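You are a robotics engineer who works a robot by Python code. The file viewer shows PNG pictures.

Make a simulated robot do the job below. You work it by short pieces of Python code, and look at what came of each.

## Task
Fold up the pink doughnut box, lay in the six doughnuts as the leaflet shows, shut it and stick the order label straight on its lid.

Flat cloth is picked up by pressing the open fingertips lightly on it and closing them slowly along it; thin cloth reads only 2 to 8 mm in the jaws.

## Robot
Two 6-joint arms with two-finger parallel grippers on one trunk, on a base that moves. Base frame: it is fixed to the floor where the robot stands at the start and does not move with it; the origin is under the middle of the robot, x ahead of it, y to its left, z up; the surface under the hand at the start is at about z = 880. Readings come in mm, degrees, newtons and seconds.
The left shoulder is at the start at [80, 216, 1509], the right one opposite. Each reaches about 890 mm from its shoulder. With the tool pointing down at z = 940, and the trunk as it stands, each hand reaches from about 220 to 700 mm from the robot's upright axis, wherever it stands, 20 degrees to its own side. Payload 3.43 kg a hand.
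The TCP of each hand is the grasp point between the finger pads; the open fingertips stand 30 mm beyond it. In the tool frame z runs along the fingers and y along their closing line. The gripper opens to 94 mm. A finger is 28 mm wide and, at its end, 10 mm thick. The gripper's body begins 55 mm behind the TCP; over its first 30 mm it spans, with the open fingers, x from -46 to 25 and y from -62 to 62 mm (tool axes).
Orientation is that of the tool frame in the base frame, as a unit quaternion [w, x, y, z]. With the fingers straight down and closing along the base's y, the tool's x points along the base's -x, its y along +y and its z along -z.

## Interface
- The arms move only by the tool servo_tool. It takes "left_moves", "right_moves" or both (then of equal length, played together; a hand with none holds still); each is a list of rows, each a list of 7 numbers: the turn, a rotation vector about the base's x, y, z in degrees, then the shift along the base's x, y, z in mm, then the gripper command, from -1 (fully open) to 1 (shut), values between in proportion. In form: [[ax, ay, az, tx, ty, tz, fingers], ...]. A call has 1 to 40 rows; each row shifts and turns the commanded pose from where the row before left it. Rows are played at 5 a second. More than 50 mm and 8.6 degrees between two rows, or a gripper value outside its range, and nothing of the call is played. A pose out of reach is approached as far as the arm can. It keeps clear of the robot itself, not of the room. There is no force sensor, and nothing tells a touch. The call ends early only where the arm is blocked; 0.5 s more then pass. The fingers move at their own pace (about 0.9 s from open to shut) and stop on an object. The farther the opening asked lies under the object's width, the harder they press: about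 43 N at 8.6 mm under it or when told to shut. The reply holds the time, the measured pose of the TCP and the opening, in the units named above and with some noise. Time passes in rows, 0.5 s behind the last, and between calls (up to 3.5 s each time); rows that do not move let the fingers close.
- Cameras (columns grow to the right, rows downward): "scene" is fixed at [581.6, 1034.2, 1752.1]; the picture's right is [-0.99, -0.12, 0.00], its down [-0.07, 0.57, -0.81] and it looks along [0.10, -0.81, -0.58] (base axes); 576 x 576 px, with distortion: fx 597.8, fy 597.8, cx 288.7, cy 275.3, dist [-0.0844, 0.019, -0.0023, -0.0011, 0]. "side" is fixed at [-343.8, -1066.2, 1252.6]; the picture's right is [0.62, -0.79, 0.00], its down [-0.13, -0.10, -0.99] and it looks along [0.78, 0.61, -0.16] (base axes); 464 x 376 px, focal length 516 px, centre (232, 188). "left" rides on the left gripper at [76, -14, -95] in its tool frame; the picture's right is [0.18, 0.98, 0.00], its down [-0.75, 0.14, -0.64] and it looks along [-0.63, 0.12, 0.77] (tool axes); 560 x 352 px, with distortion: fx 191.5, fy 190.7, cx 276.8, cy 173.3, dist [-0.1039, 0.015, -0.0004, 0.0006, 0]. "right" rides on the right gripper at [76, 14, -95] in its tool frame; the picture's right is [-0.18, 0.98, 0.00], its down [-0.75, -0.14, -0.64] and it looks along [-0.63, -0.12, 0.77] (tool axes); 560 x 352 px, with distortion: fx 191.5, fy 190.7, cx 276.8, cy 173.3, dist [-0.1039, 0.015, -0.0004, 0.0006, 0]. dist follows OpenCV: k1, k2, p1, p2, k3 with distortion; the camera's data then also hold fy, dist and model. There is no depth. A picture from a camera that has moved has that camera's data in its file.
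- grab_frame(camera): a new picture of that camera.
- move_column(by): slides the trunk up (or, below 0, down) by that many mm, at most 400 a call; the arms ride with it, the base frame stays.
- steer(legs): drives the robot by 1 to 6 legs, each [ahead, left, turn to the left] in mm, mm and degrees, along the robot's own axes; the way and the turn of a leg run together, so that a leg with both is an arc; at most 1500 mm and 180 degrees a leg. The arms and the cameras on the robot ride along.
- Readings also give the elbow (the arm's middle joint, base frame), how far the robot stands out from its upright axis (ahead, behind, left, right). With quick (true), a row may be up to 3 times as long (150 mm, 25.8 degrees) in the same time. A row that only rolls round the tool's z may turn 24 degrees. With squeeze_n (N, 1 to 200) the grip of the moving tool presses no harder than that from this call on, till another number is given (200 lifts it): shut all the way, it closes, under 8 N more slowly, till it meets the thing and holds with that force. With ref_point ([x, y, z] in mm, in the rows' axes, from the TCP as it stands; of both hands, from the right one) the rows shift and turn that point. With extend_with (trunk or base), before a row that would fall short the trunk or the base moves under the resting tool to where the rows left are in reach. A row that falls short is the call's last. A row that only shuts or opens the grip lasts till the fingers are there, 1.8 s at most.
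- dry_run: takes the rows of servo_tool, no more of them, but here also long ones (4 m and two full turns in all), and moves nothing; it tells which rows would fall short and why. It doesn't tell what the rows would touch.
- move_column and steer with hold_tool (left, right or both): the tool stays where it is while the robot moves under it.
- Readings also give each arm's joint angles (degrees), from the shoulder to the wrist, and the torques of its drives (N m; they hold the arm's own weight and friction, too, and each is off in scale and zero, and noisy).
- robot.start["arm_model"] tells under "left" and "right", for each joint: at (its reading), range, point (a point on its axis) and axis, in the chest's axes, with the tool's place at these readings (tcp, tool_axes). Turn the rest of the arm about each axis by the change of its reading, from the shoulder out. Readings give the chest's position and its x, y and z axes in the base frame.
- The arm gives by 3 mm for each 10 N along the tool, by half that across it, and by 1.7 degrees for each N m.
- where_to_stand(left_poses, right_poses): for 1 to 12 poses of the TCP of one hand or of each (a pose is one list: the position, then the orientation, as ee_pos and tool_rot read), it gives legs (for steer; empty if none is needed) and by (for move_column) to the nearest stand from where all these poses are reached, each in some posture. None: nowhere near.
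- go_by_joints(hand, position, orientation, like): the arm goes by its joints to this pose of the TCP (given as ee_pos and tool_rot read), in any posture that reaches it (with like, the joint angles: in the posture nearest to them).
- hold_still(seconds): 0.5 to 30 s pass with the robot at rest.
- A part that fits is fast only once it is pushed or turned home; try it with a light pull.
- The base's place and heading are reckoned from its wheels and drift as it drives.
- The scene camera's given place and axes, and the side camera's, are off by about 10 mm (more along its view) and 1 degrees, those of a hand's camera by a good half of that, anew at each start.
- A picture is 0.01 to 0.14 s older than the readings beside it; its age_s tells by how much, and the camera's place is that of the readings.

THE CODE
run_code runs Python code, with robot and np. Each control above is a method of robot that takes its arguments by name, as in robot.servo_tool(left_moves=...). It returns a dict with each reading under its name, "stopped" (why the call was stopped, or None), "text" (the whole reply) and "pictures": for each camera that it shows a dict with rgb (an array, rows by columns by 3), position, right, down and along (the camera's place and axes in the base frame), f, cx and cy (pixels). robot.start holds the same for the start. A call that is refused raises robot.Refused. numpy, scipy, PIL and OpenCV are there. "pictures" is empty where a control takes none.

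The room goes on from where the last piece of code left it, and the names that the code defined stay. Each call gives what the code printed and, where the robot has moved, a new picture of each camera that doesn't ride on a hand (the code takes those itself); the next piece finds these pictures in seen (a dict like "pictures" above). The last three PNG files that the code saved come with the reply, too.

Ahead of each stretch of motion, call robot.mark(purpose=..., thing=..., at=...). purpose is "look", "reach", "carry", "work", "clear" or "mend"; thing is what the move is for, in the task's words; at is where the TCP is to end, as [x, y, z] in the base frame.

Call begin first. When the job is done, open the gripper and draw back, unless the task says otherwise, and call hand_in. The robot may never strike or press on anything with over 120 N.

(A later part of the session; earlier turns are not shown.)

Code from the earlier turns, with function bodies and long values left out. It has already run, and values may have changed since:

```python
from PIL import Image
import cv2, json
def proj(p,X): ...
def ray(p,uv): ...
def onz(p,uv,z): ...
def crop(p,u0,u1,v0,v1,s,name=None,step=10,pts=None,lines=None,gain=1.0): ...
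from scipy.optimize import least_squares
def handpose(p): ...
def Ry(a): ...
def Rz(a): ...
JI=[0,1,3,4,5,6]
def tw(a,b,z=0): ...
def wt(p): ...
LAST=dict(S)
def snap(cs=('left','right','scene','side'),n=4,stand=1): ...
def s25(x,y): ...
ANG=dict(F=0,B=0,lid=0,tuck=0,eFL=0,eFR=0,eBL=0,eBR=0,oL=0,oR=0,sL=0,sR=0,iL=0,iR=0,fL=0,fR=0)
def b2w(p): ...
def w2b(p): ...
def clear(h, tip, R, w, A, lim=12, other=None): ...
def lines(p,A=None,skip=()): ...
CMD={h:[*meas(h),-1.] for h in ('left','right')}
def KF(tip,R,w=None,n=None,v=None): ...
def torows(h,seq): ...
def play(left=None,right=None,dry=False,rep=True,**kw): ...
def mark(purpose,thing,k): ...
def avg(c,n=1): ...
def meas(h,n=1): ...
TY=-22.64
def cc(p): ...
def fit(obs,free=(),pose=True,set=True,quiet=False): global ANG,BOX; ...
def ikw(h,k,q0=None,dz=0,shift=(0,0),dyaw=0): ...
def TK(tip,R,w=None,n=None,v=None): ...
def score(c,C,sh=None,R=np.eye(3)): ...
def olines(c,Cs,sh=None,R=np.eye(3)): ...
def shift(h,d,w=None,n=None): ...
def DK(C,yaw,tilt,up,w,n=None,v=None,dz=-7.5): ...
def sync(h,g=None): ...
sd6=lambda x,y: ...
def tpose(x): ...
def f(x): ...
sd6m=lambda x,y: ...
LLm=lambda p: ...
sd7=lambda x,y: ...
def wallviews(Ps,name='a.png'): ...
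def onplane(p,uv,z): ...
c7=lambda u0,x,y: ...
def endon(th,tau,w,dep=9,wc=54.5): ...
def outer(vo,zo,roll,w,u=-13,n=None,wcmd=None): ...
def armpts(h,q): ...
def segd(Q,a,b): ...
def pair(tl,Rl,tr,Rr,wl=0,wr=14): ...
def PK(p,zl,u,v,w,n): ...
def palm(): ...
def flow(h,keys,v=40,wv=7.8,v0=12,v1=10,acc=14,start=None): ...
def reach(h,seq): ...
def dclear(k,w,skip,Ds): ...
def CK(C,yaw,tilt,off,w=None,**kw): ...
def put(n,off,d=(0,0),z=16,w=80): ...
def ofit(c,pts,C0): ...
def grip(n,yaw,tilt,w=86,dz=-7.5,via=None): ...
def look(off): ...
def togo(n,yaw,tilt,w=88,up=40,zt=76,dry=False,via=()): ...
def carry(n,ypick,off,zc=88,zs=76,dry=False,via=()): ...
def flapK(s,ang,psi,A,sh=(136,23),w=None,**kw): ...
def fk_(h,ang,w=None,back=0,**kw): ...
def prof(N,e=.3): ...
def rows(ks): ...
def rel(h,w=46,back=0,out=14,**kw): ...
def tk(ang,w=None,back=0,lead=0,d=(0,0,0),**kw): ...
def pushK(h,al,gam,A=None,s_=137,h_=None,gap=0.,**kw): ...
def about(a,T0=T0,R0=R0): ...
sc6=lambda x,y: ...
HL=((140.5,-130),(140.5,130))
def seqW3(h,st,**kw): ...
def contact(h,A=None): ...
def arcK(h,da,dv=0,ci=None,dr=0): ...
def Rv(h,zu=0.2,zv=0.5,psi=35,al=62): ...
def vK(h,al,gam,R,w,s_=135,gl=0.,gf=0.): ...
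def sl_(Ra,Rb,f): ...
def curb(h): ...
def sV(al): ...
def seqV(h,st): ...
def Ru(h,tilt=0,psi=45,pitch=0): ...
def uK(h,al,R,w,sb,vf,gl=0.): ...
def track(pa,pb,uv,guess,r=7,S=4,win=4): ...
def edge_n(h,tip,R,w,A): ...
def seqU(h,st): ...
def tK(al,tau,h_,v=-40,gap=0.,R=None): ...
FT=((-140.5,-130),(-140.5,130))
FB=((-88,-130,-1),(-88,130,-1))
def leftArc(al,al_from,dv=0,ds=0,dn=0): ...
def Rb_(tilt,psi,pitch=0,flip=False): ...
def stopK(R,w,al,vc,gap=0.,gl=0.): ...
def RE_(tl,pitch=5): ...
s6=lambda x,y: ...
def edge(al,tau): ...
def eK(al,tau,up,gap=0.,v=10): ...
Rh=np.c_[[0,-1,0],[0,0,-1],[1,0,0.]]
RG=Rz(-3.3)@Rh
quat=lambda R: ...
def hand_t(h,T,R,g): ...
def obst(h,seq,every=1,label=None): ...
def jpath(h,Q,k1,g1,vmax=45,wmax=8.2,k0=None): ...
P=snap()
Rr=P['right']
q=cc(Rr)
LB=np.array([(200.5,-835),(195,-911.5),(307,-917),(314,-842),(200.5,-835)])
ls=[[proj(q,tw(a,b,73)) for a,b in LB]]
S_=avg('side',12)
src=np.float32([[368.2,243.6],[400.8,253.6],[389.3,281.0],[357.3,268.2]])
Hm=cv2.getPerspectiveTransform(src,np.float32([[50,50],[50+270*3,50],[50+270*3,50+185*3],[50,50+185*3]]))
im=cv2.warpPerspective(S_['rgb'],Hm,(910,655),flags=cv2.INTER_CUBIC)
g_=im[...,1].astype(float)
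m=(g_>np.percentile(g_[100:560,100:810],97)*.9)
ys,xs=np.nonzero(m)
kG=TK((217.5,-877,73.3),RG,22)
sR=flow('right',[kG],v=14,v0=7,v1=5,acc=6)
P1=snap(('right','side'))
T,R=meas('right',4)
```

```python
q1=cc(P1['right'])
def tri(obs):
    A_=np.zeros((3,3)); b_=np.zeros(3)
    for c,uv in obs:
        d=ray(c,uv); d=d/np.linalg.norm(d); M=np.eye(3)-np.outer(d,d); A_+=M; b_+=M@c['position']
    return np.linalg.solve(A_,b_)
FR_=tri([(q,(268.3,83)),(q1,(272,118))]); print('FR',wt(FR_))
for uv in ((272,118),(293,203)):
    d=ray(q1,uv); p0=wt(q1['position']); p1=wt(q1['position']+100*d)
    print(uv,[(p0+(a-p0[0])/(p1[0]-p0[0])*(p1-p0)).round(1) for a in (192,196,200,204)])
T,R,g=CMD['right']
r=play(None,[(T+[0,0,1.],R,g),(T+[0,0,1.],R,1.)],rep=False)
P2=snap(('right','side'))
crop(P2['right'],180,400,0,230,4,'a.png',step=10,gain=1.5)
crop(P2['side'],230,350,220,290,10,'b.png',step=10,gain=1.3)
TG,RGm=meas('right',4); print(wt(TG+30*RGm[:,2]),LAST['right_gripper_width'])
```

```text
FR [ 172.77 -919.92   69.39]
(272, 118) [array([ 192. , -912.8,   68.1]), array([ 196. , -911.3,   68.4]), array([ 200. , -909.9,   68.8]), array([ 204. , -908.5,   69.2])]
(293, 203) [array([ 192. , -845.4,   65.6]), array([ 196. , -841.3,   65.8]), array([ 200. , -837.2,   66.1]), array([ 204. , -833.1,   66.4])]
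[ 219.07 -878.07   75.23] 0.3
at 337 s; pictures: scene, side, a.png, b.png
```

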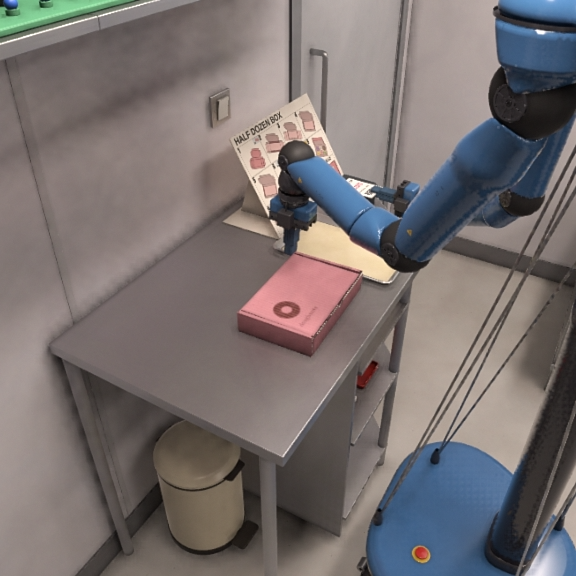

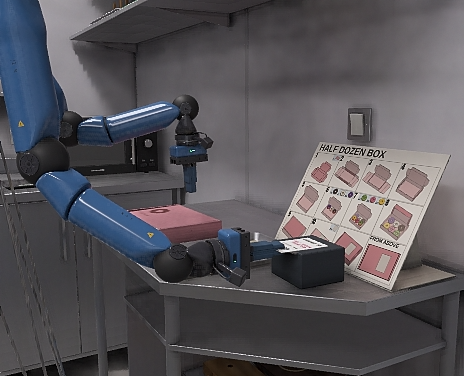

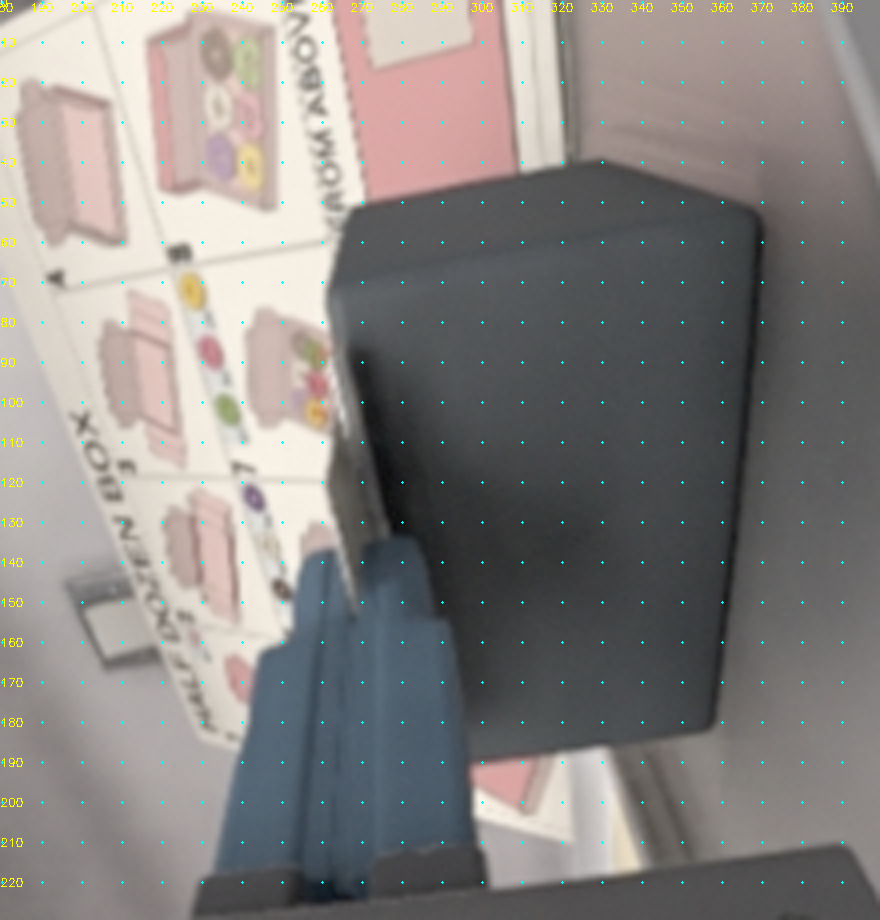

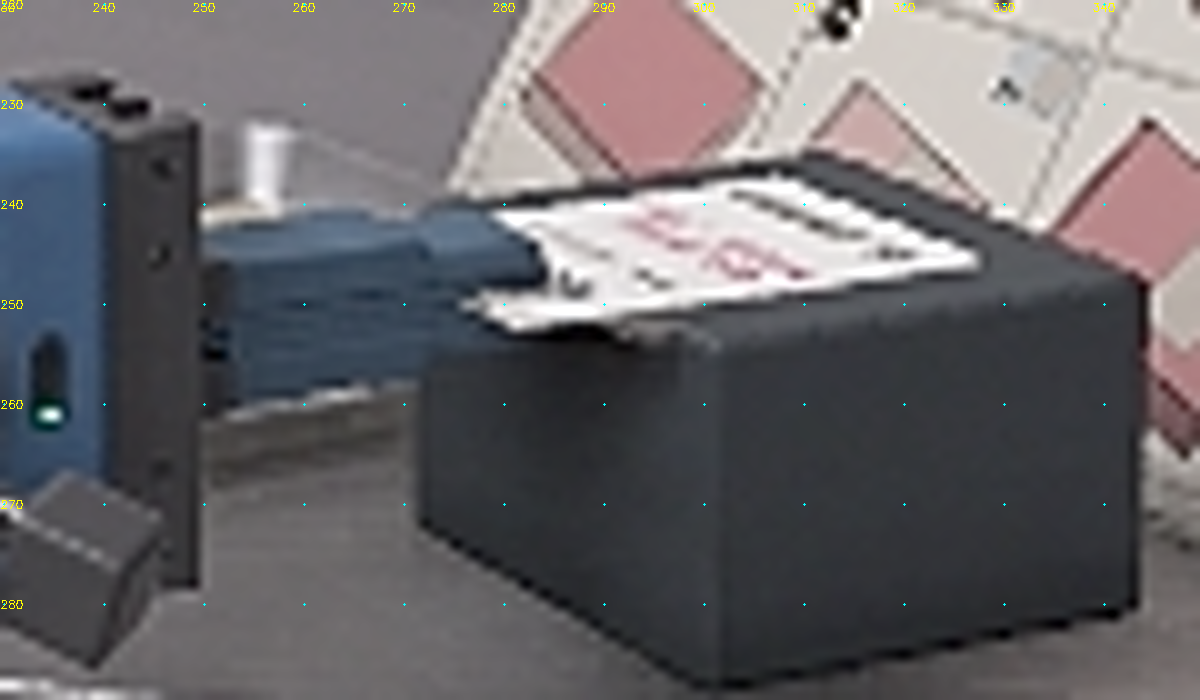

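```python
k1=TK((208,-877,88),RG,0); k1['r']=8; k1['v']=6
k2=TK((180,-868,125),RG,0); k2['v']=12
sR=flow('right',[k1,k2],v=12,v0=4,v1=8,acc=4); reach('right',sR)
mark('carry','order label',k2)
r=play(None,sR,rep=False)
P3=snap(('right','side'))
crop(P3['right'],120,420,0,250,4,'a.png',step=0,gain=1.3)
crop(P3['side'],190,360,180,300,8,'b.png',step=0,gain=1.3)
T,R=meas('right',4); print(wt(T+30*R[:,2]),LAST['right_gripper_width'])
```

```text
8 rows; ik err 0.0 q min [ 42. -10.  62. -71.  45. -41.] max [ 46.  -1.  81. -59.  47. -27.] max step [1. 2. 3. 2. 0. 3.]
[ 182.08 -867.06  125.79] 0.2
at 339 s; pictures: scene, side, a.png, b.png
```

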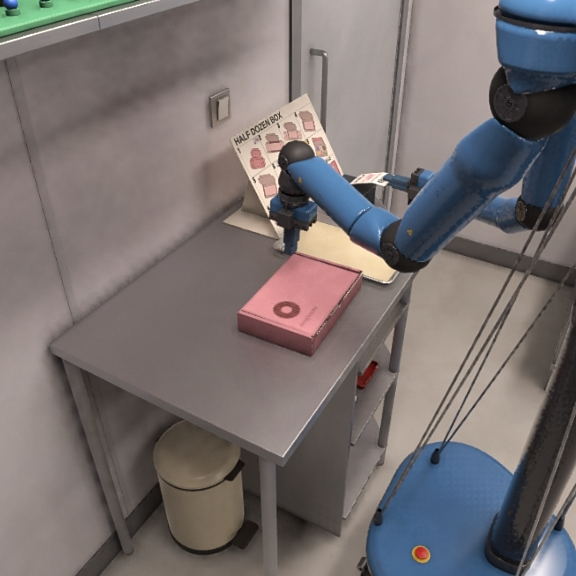

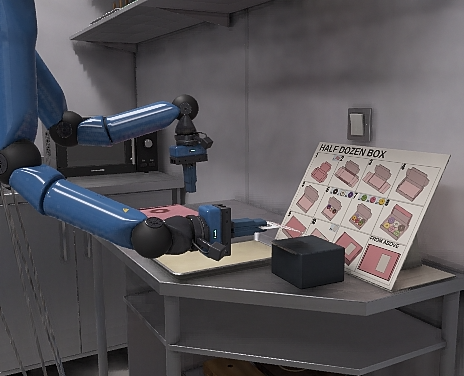

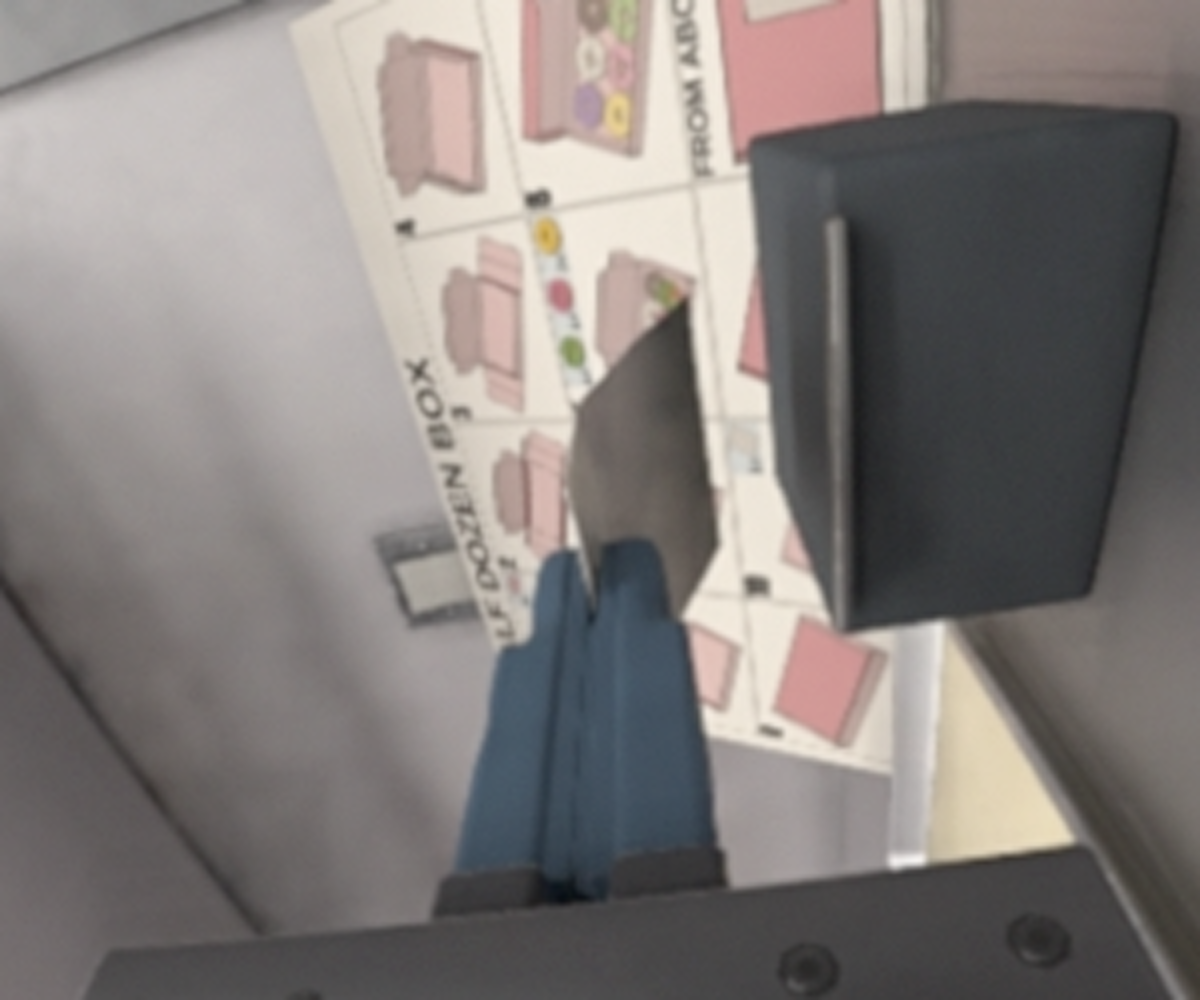

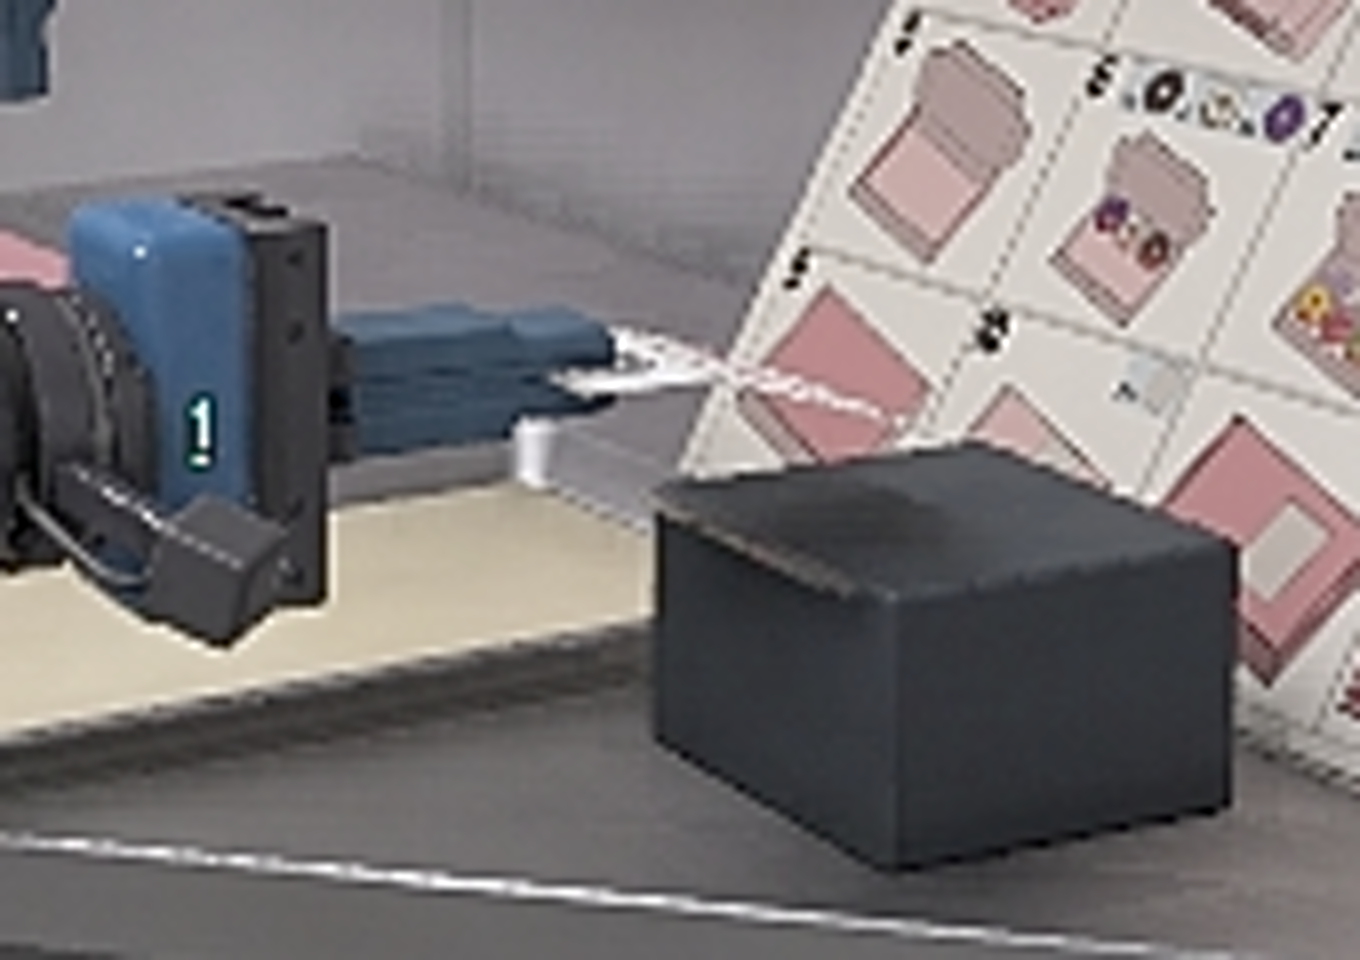

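```python
q3=cc(P3['right']); T3,R3=handpose(P3['right'])
s4=lambda x,y:((x+.5)/4-.5+120,(y+.5)/4-.5)
def labpts(x):
    xo,dep,L1,dl,yw=x; W=75.5/2; L2=113-L1; d=np.radians(dl)
    Pp=np.array([[W,0,0],[W,0,L1],[W,L2*np.sin(d),L1+L2*np.cos(d)],[-W,L2*np.sin(d),L1+L2*np.cos(d)],[-W,0,L1],[-W,0,0]])
    return Pp@Ry(yw).T+[xo,0,30-dep]
def f(x):
    X=T3+labpts(x)@R3.T
    return np.r_[proj(q3,X[0])-s4(567,478),proj(q3,X[1])-s4(578,405),proj(q3,X[2])-s4(688,297),proj(q3,X[3])-s4(720,540)]
s=least_squares(f,[0,20,35,20,0]); print(s.x.round(1),s.fun.round(1)); XL=s.x
X=T3+labpts(s.x)@R3.T; print(np.array([wt(p) for p in X]).round(1))
crop(P3['right'],120,420,0,250,4,'a.png',step=0,gain=1.3,lines=[[proj(q3,p) for p in [*X,X[0]]]])
# box pose seen by the left camera
L=P['left']; ANG.update(lid=96,tuck=84,fL=88,fR=88)
oL=[(L,'B',HL,s25(636,5)),(L,'B',HL,s25(612,250)),(L,'B',HL,s25(594,500)),(L,'F',FT,s25(1178,105)),(L,'F',FT,s25(1030,340)),(L,'F',FT,s25(890,548)),(L,'sR',((-85,-189),(85,-189)),s25(930,10)),(L,'sR',((-85,-189),(85,-189)),s25(1165,88)),(L,'sL',((-85,189),(85,189)),s25(850,568))]
BL,_=fit(oL,(),set=False)
Rr=snap(('scene',))['scene']
crop(L,0,560,0,352,2.5,'b.png',step=0,lines=lines(L,ANG))
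```

```text
[-1.  22.3 31.  16.7 -0.5] [ 1.3 -0.3  1.   0.2 -0.4 -1.7  0.2  1.7]
[[ 158.1 -902.6  125.9]
 [ 189.1 -904.   125.8]
 [ 267.5 -907.5  102.1]
 [ 270.9 -832.1  102. ]
 [ 192.5 -828.5  125.7]
 [ 161.5 -827.1  125.8]]
box table frame [ 169.09 -383.42] 2.41 {} sd [0.9 0.9 0.5]
  res [-0.8 -0.7 -0.6  2.   2.7  1.7 -0.1  0.5 -1.4]
at 339 s; pictures: a.png, b.png
```

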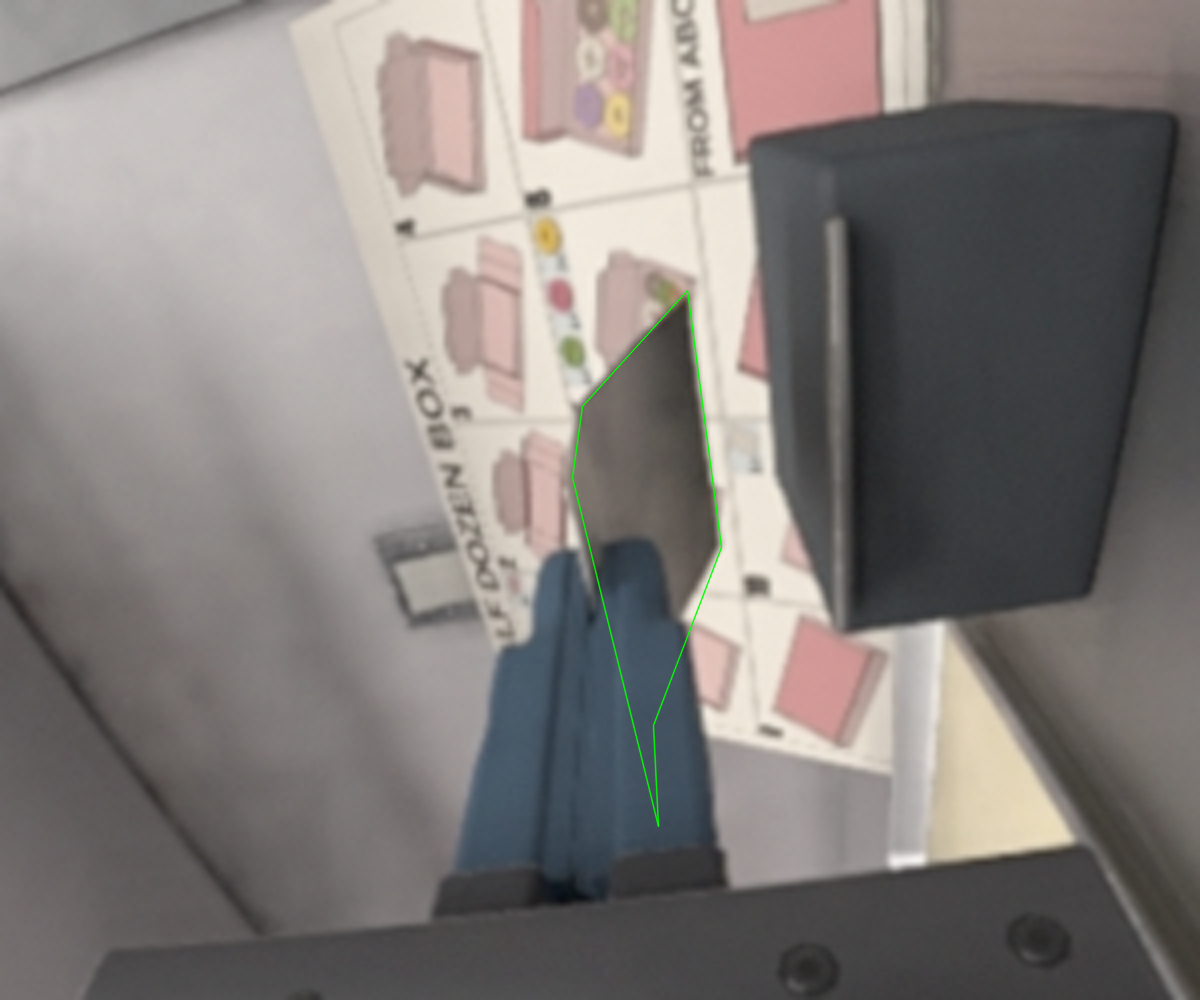

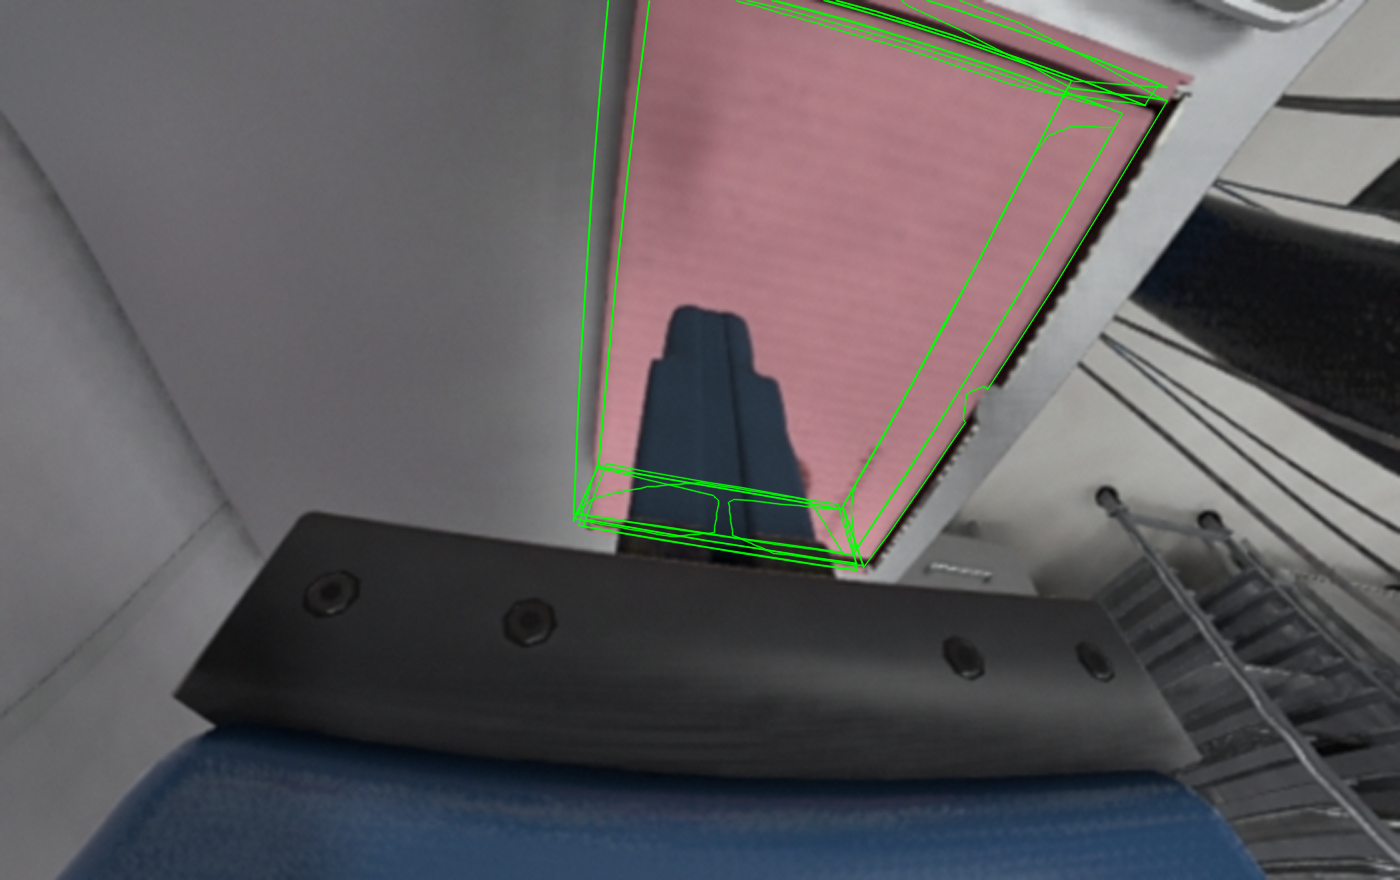

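```python
BOX=dict(o=np.array([*tw(173.2,-384,0)[:2],881.]),yaw=TY+2.1)
ZL=52.3   # lid's top near the label
L1,L2,DEP=31.,82.,22.3
def labK(p,sl,uf=58.,v=-37.,dz=0.,yw=0.,w=0):
    "hand pitched p down, the label's long part at slope sl, its far edge at u=uf, dz above the lid"
    R=Rz(yw+XL[4]*0)@Ry(p)@Rh; a=np.radians(sl); far=np.array([uf,v,ZL+1+dz])
    hg=far+Rz(yw)@np.array([-L2*np.cos(a),0,L2*np.sin(a)]); tip=hg-(L1-DEP)*R[:,2]-XL[0]*R[:,0]
    return KF(tip,R,w),tip,R
q=LAST['right_joint angles']
for tp in ((175,-780,125),(170,-680,120),(165,-580,118),(160,-500,115)):
    q,e=ikw('right',TK(tp,Ry(5)@Rh),q); print(tp,q[JI].round())
for p,sl,dz in ((6,23,10),(8,25,0),(15,14,0),(20,4.5,0),(25,3.7,0),(30,2.8,0),(35,2,0)):
    k,tip,R=labK(p,sl,dz=dz); q,e=ikw('right',k,q); low=(tip+10*R[:,1])[2]
    print(p,sl,tip.round(1),round(low-ZL,1),round(e,1),q[JI].round(),clear('right',tip,R,0,ANG,lim=10))
```

```text
(175, -780, 125) [ 33. -19.  93. -74.  34. -22.]
(170, -680, 120) [  5. -24.  95. -18.  15. -73.]
(165, -580, 118) [ -26.  -22.   93.   66.   29. -151.]
(160, -500, 115) [ -45.  -15.   88.   80.   46. -161.]
6 23 [-26.1 -38.   96.2] 34.0 0.0 [ -56.   -7.   78.   84.   55. -161.] []
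8 25 [-24.9 -38.   89.2] 27.0 0.0 [ -56.   -7.   78.   86.   54. -162.] []
15 14 [-30.  -38.   75.4] 13.4 0.0 [ -56.   -8.   81.   97.   52. -171.] []
20 4.5 [-31.9 -38.   62.7] 1.0 6.7 [ -55.   -7.   81.  100.   51. -172.] [('lid', 'tip+', 3.1), ('lid', 'fing+', 8.6)]
25 3.7 [-31.7 -38.   62.3] 0.9 19.5 [ -55.   -7.   81.  103.   51. -172.] [('lid', 'tip+', 2.9)]
30 2.8 [-31.4 -38.   61.7] 0.7 32.2 [ -55.   -7.   82.  105.   51. -172.] [('lid', 'tip+', 2.6)]
35 2 [-31.1 -38.   61.2] 0.7 45.0 [ -55.   -7.   82.  108.   51. -172.] [('lid', 'tip+', 2.3)]
at 339 s; pictures: none, as the robot has not moved
```

```python
k1=TK((176,-760,118),Rz(-2)@Ry(-2)@Rh,0); k1['r']=60; k1['v']=30
k2=TK((166,-570,114),Rz(1)@Ry(-1)@Rh,0); k2['r']=60; k2['v']=24
kH,tH,RH_=labK(5,22,dz=12); kH['v']=30
sR=flow('right',[k1,k2,kH],v=32,v0=10,v1=7,acc=8); reach('right',sR); obst('right',sR,3)
lay=rows([labK(8,25)[0],labK(12,5.6)[0]])
for wd in ([-62,-52,72],[-60,-60,75],[-58,-45,74]):
    out=rows([KF(wd,Ry(12)@Rh,12),KF([-70,-130,110],Ry(8)@Rh,30)])
    print(len(sR),robot.dry_run(right_moves=torows('right',sR+lay+out))['text'])
```

```text
19 rows; ik err 0.0 q min [ -56.  -22.   77.  -69.   26. -159.] max [ 44.  -7.  87.  82.  55. -28.] max step [ 7.  3.  2. 16.  4. 14.]
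0 [ 180. -855.  124.] [ 1.   -0.05  0.  ] {'box': 287, 'tray': 43, 'printer': 64, 'table': 65}
3 [ 176. -776.  119.] [ 1.   -0.04  0.03] {'box': 211, 'tray': 29, 'printer': 75, 'table': 57}
6 [ 173. -703.  117.] [ 1.   -0.02  0.03] {'box': 140, 'tray': 26, 'printer': 121, 'table': 54}
9 [ 169. -632.  115.] [1.   0.   0.02] {'box': 76, 'tray': 25, 'printer': 185, 'table': 54}
12 [ 164. -562.  112.] [1.   0.02 0.  ] {'box': 20, 'tray': 24, 'printer': 225, 'table': 53}
15 [ 154. -474.  103.] [ 1.    0.03 -0.05] {'box': 13, 'tray': 46, 'printer': 292, 'table': 49}
18 [ 148. -423.   97.] [ 1.    0.04 -0.09] {'box': 20, 'tray': 46, 'printer': 336, 'table': 46}
19 every row is in reach
19 every row is in reach
19 every row is in reach
at 339 s; pictures: scene, side
```

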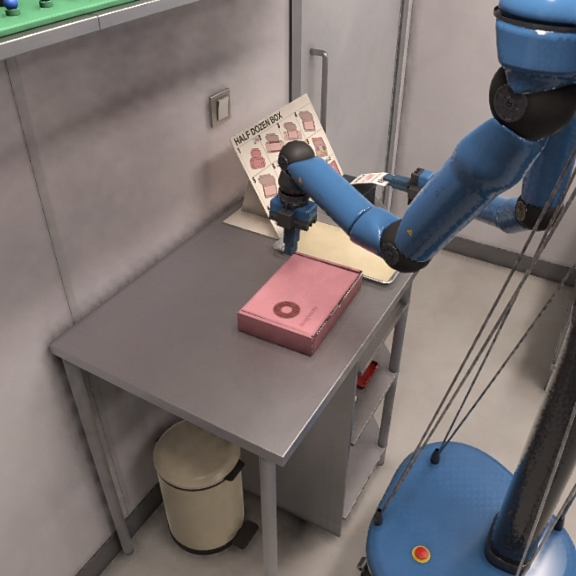

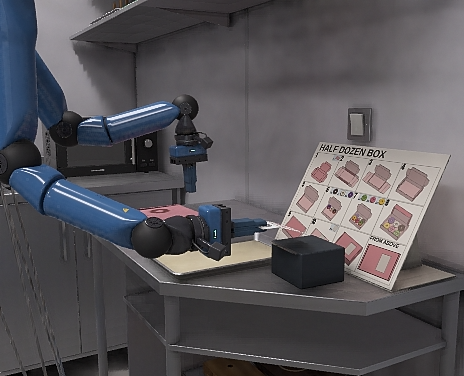

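```python
k2=TK((158,-570,116),Rz(1)@Ry(-1)@Rh,0); k2['r']=60; k2['v']=24
sR=flow('right',[k1,k2,kH],v=32,v0=10,v1=7,acc=8)
print(robot.dry_run(right_moves=torows('right',sR))['text'])
mark('carry','order label',kH)
r=play(None,sR)
P=snap(); PH=P
Tm,Rm=handpose(P['right']); X=Tm+labpts(XL)@Rm.T
crop(P['left'],0,560,0,352,2.5,'a.png',step=0,lines=[[proj(cc(P['left']),p) for p in [*X,X[0]]]])
crop(P['right'],0,560,0,352,2.5,'b.png',step=0,lines=lines(P['right'],ANG)+[np.array([proj(cc(P['right']),p) for p in [*X,X[0]]])])
crop(P['scene'],220,400,200,370,6,'c.png',step=0)
```

```text
every row is in reach
t 343.7 chest z 1505.7
left tip(box) [ 49.7  -35.46 122.19] meas-cmd [-0.45 -0.53  0.18] rot [-0.25 -0.24 -0.18] w 0.0 q [ -22.   23.   84.   -1. -103.  113.]
right tip(box) [-24.9  -37.03  96.71] meas-cmd [1.8  0.92 0.02] rot [0.25 0.17 0.1 ] w 0.2 q [ -56.   -7.   78.   82.   55. -160.]
at 344 s; pictures: scene, side, a.png, b.png, c.png
```

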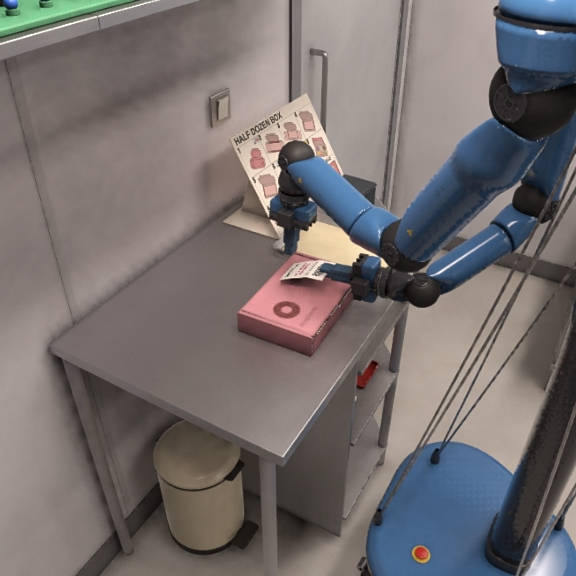

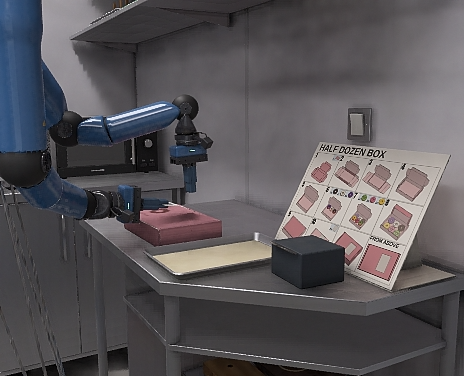

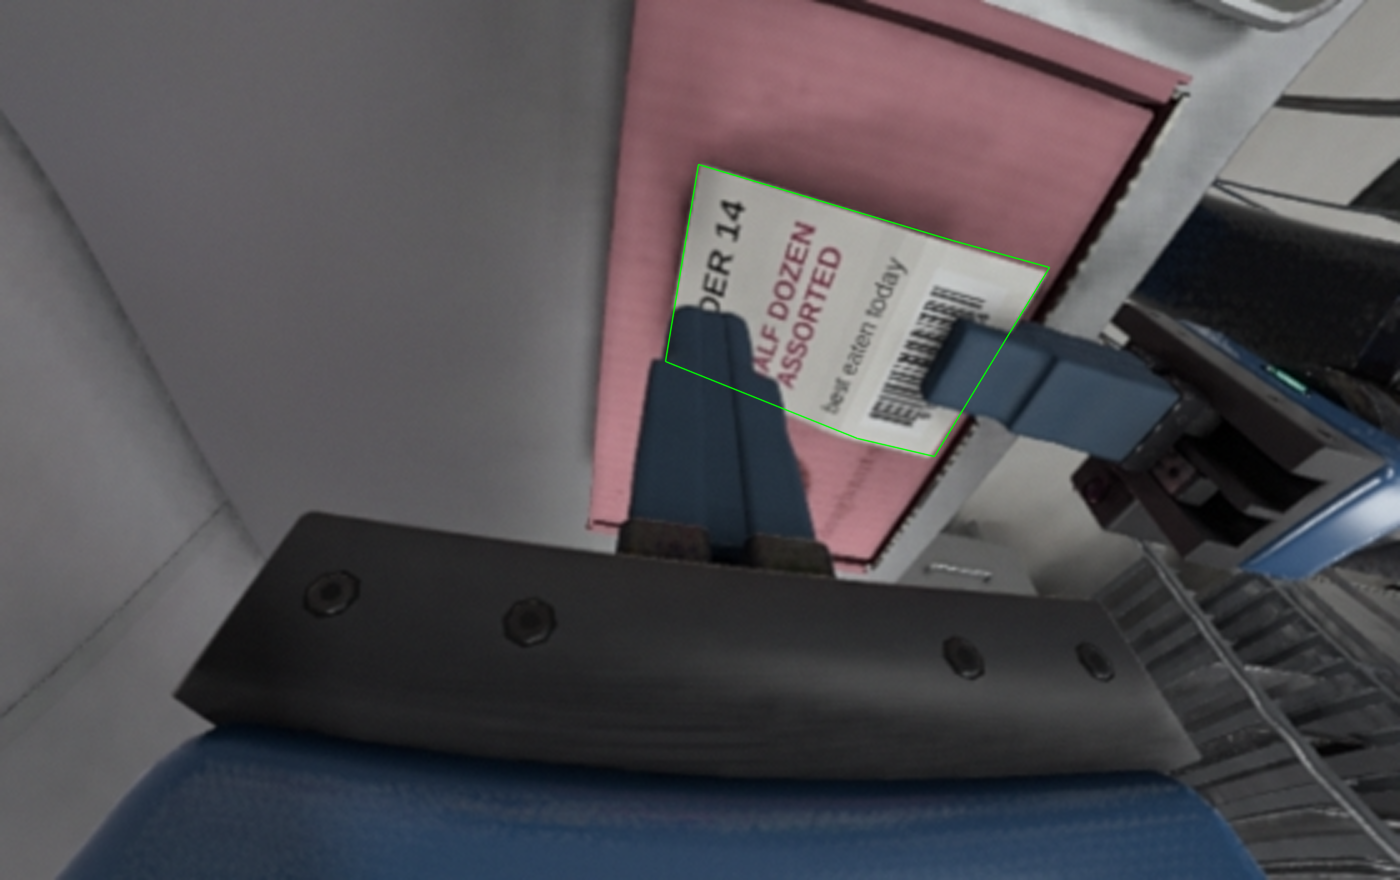

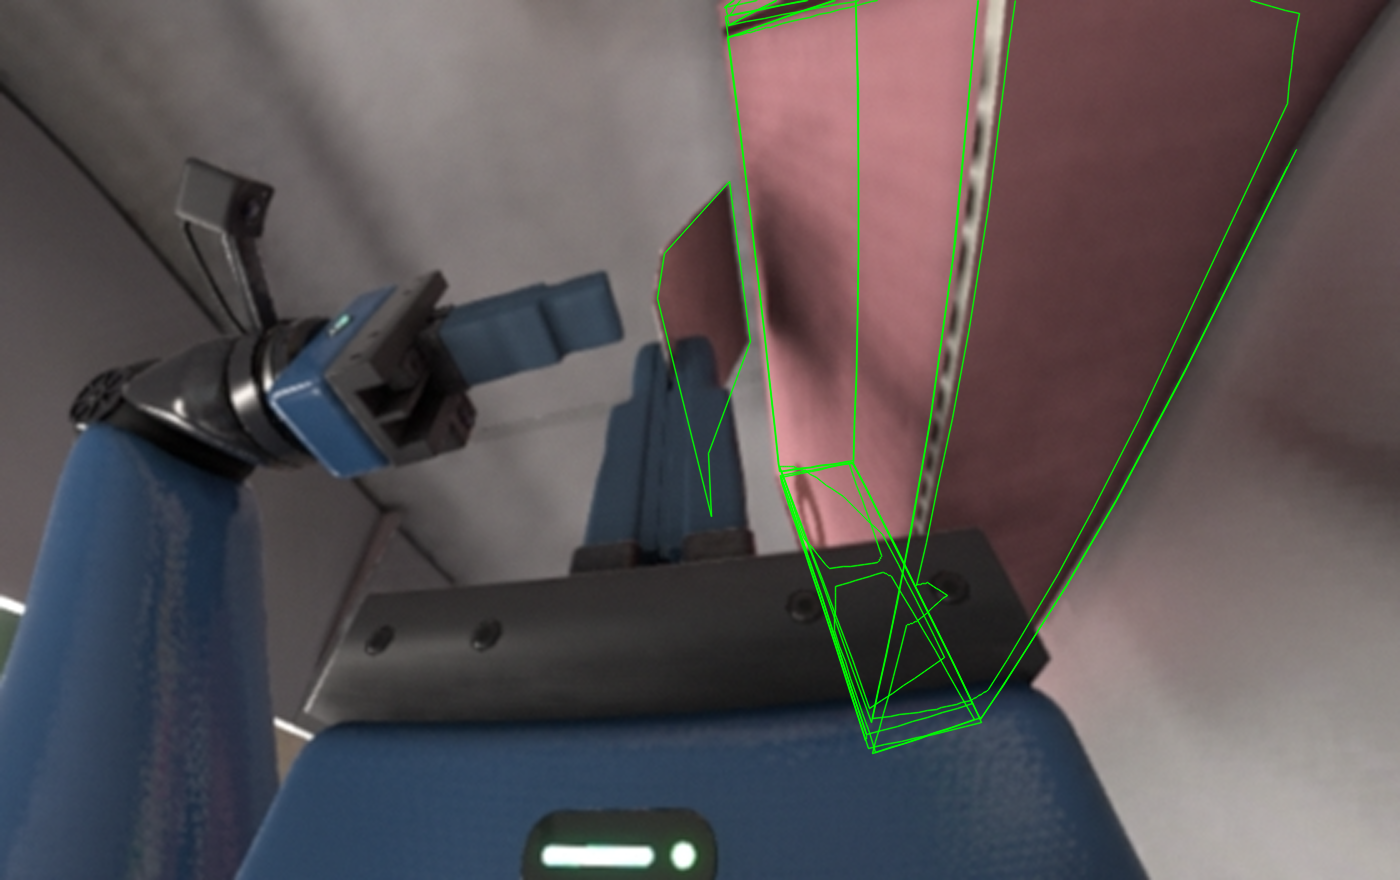

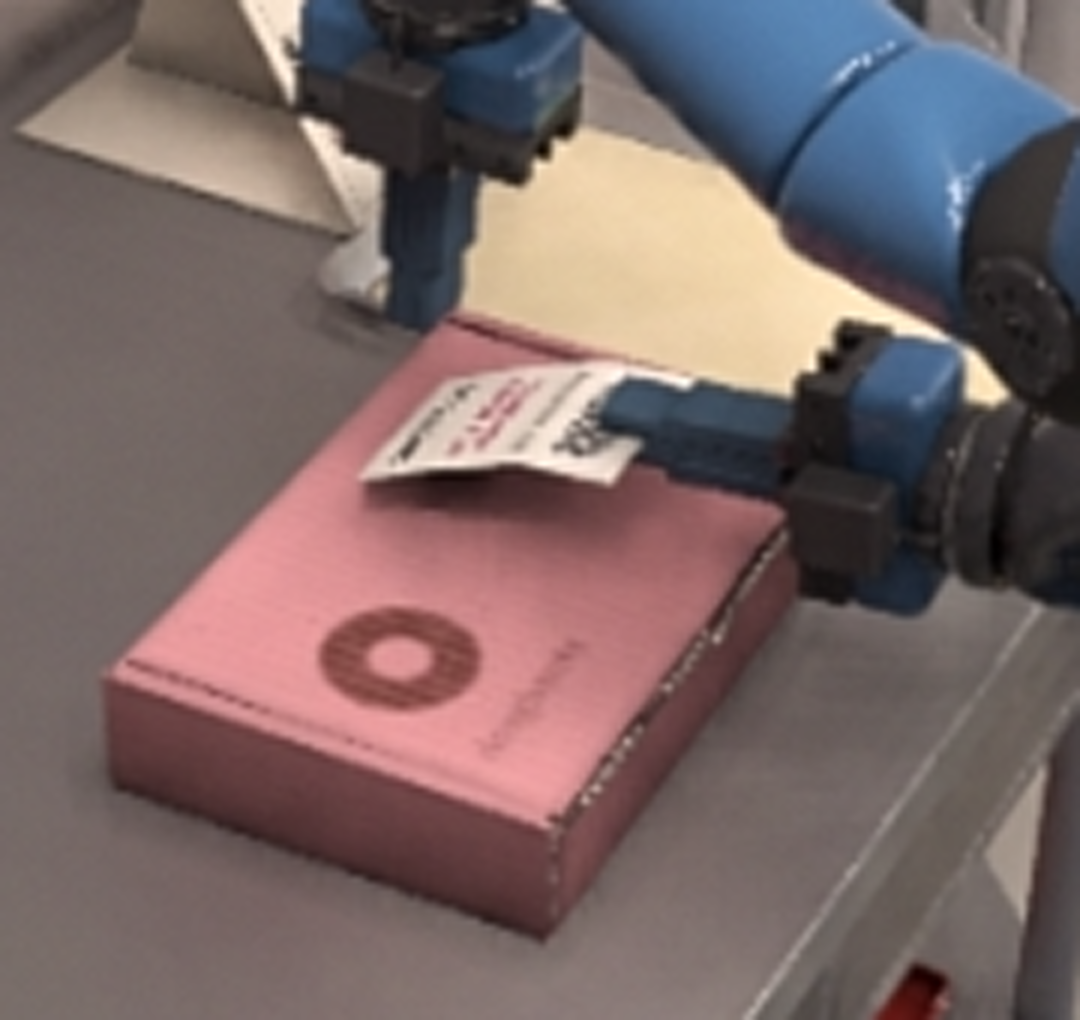

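```python
def edgepts(p,a,b,n=14,r=3.0,ch=None,sign=0):
    im=p['rgb'].astype(np.float32); im=im.mean(2) if ch is None else im@np.array(ch,np.float32)
    c=cc(p); out=[]
    for f in np.linspace(0,1,n):
        X=a+(b-a)*f; uv=proj(c,X); d=proj(c,X+(b-a)*.01)-uv; nn=np.array([-d[1],d[0]])/np.linalg.norm(d)
        t=np.arange(-r,r+.01,.1); xs=uv[None]+t[:,None]*nn
        from scipy.ndimage import map_coordinates
        v=sum(map_coordinates(im,[xs[:,1]+k*nn[0],xs[:,0]-k*nn[1]],order=3,mode='nearest') for k in (-1,0,1))
        g=np.gradient(v); g=np.abs(g) if sign==0 else g*sign
        out.append(xs[g.argmax()])
    return np.array(out)
def linefit(p,uvs,z):
    X=np.array([w2b(onz(cc(p),uv,881+(z(i) if callable(z) else z)))[:2] for i,uv in enumerate(uvs)]); m=X.mean(0); u,s,vt=np.linalg.svd(X-m); d=vt[0]
    ang=(np.degrees(np.arctan2(d[1],d[0]))+45)%90-45
    return m.round(1),round(ang,2),round(float(s[1]/np.sqrt(len(X))),2)
L=P['left']; pk=[1,-.5,-.5]; allp=[]
B2=lambda u,v,z:b2w([u,v,z])
for nm,a,b,z,ch in (('hinge',B2(88,-95,53.5),B2(88,100,53.5),53.5,pk),('lid front',B2(-87,-115,50.5),B2(-87,-60,50.5),50.5,[1,0,0]),('lid right',B2(-80,-125,51),B2(15,-125,52),51.5,[1,0,0]),('wall R out',B2(-85,-136,55.5),B2(-25,-136,55.5),55.5,pk)):
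    e=edgepts(L,a,b,ch=ch,r=3.5); allp+=list(e); print(nm,linefit(L,e,z))
Xb=np.array([w2b(p) for p in X]); print(Xb.round(1))
for nm,i,j,f0,f1 in (('lab front R',0,5,.03,.25),('lab right',1,2,.05,.95),('lab far',2,3,.05,.6)):
    a,b=X[i]+(X[j]-X[i])*f0,X[i]+(X[j]-X[i])*f1; e=edgepts(L,a,b,ch=[0,1,0],r=2.5); allp+=list(e)
    print(nm,linefit(L,e,lambda k:(a+(b-a)*k/13)[2]-881))
crop(L,220,490,0,240,5,'a.png',step=0,pts=allp)
fit([(P['right'],'F',FT,s25(995,20)),(P['right'],'F',FT,s25(963,260)),(P['right'],'F',FT,s25(921,520)),(P['right'],'base',FB,s25(1375,8)),(P['right'],'base',FB,s25(1040,622)),(P['right'],'B',HL,s25(733,60)),(P['right'],'B',HL,s25(770,420)),(P['right'],'lid',(141,-124.5),s25(727,37))],(),set=False);
```

```text
hinge (array([88.3,  2.5]), np.float64(-0.16), 0.23)
lid front (array([-87.7, -87.4]), np.float64(-2.22), 1.1)
lid right (array([ -32.3, -126.6]), np.float64(-1.5), 0.99)
wall R out (array([ -55.2, -134.9]), np.float64(0.17), 0.1)
[[-46.8 -73.8  98.5]
 [-15.9 -73.5  95.7]
 [ 60.2 -72.6  65.2]
 [ 59.5   2.9  65.6]
 [-16.7   2.   96.1]
 [-47.5   1.7  98.9]]
lab front R (array([-47.1, -63.2]), np.float64(-0.23), 0.03)
lab right (array([ 22.1, -72.3]), np.float64(-0.51), 0.1)
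lab far (array([ 60., -48.]), np.float64(-0.35), 0.07)
box table frame [ 175.76 -382.02] 2.06 {} sd [1.  1.  0.5]
  res [-0.4  0.7 -0.1  0.1 -0.2 -1.2  1.  -0.2  0. ]
at 344 s; pictures: a.png
```

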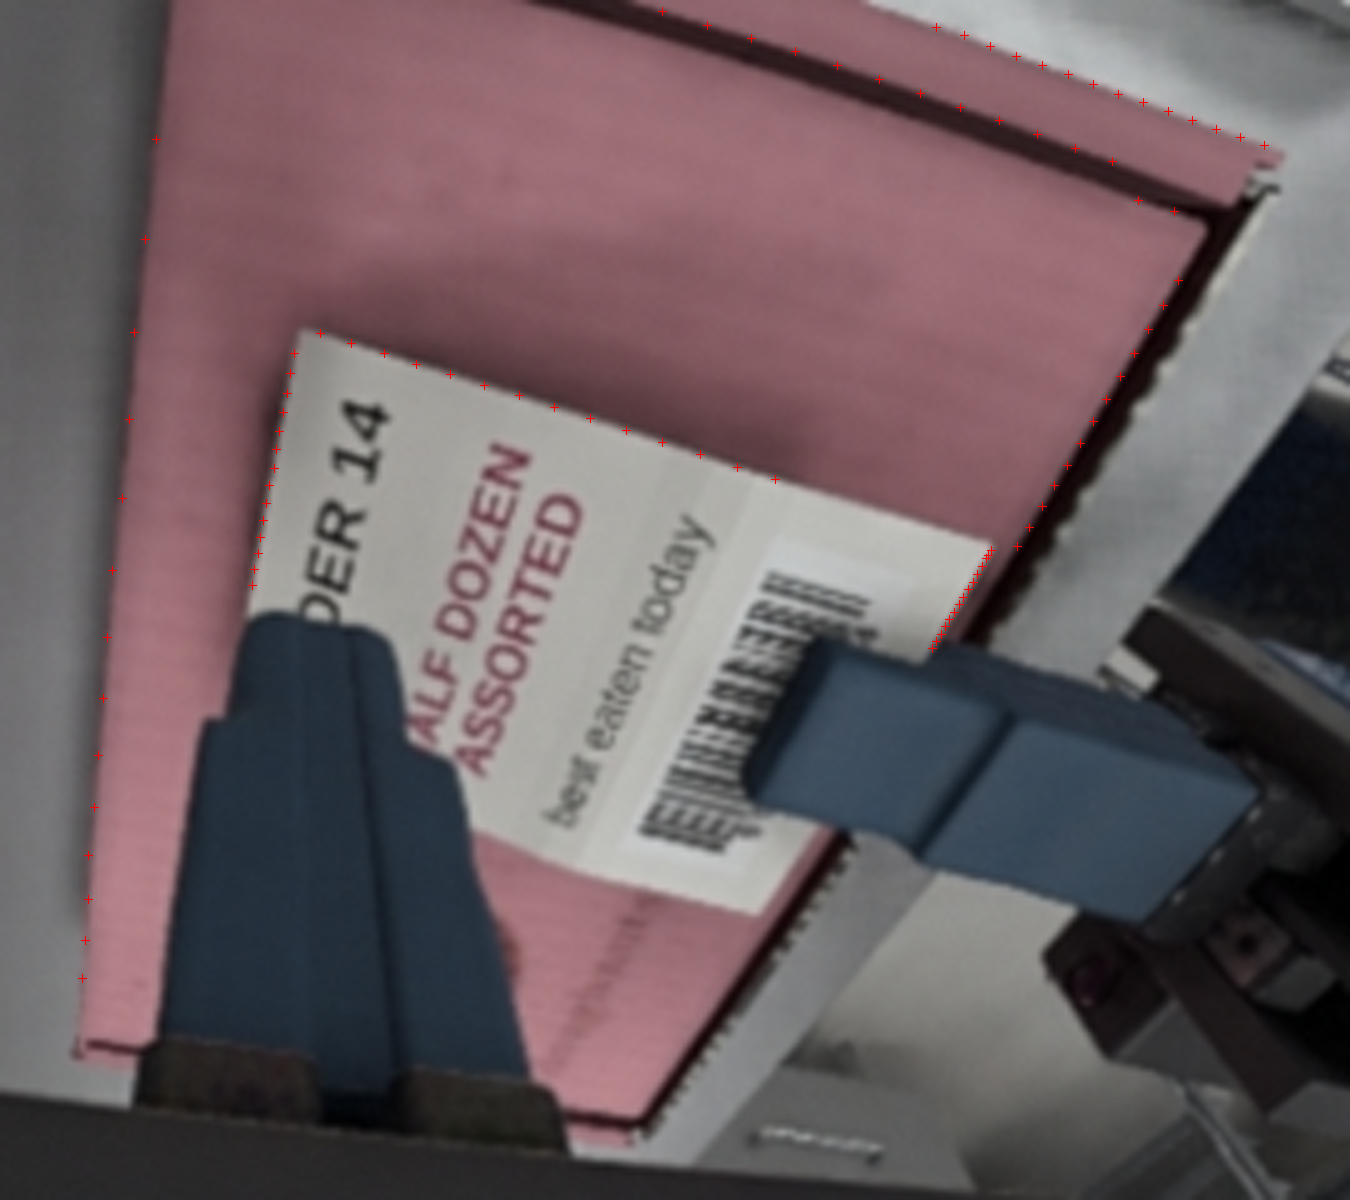

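```python
ka=labK(7,24,uf=56,v=-37.5,yw=.3)[0]; ka['r']=4
kb=labK(9.5,15,uf=56,v=-37.5,yw=.3)[0]; kb['r']=4
kc,tc,Rc=labK(12,5.9,uf=56,v=-37.5,yw=.3); print(tc,(tc+10*Rc[:,1])[2]-ZL)
sR=flow('right',[ka,kb,kc],v=6,v0=5,v1=3); reach('right',sR)
tl0,Rl0=curb('left')
kl1=KF([44,-36,68],Rl0,0); kl1['r']=3; kl1['v']=10
kl2=KF([44,-36,50.5],Rl0,0); kl2['v']=5
sL=[tuple(CMD['left'])]*3+flow('left',[kl1,kl2],v=10,v0=6,v1=3,acc=4); reach('left',sL); print(len(sR),len(sL))
print(pair(np.array([44,-36,52.]),Rl0,tc,Rc,0,14)[:5])
mark('carry','order label',kc)
r=play(sL,sR)
P=snap()
crop(P['left'],0,560,0,352,2.5,'a.png',step=0)
crop(P['right'],150,450,0,230,4.5,'b.png',step=0,gain=1.2)
crop(P['scene'],220,400,200,370,6,'c.png',step=0)
```

```text
[-34.07 -38.98  63.54] 1.4563437193306896
6 rows; ik err 0.0 q min [ -57.   -7.   76.   83.   53. -163.] max [ -56.   -7.   77.   89.   55. -160.] max step [0. 0. 0. 1. 0. 1.]
13 rows; ik err 0.0 q min [ -23.   21.   73.   -1. -103.  113.] max [-22.  23.  83.  -1. -91. 114.] max step [0. 0. 1. 0. 2. 0.]
6 13
('tip-', np.float64(54.5), 199, 110, 134)
t 346.5 chest z 1507.2
Traceback (most recent call last):
  File "code14", line 117, in play
    if rep: print('t',r['t'],'chest z',r['chest position'][2]); report()
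                                                                ~~~~~~^^
  File "code14", line 105, in report
    T,R=meas(h,4); Tc,Rcm,g=CMD[h]
        ~~~~^^^^^
  File "code15", line 7, in meas
    p=avg(h); p['cam']=h; return handpose(p)
                                 ~~~~~~~~^^^
  File "code8", line 7, in handpose
    h=p['cam']; R=Rc(p).T@MR[h]; return p['position']-R@MT[h],R
                  ~~^^^
TypeError: 'numpy.ndarray' object is not callable
at 347 s; pictures: scene, side
```

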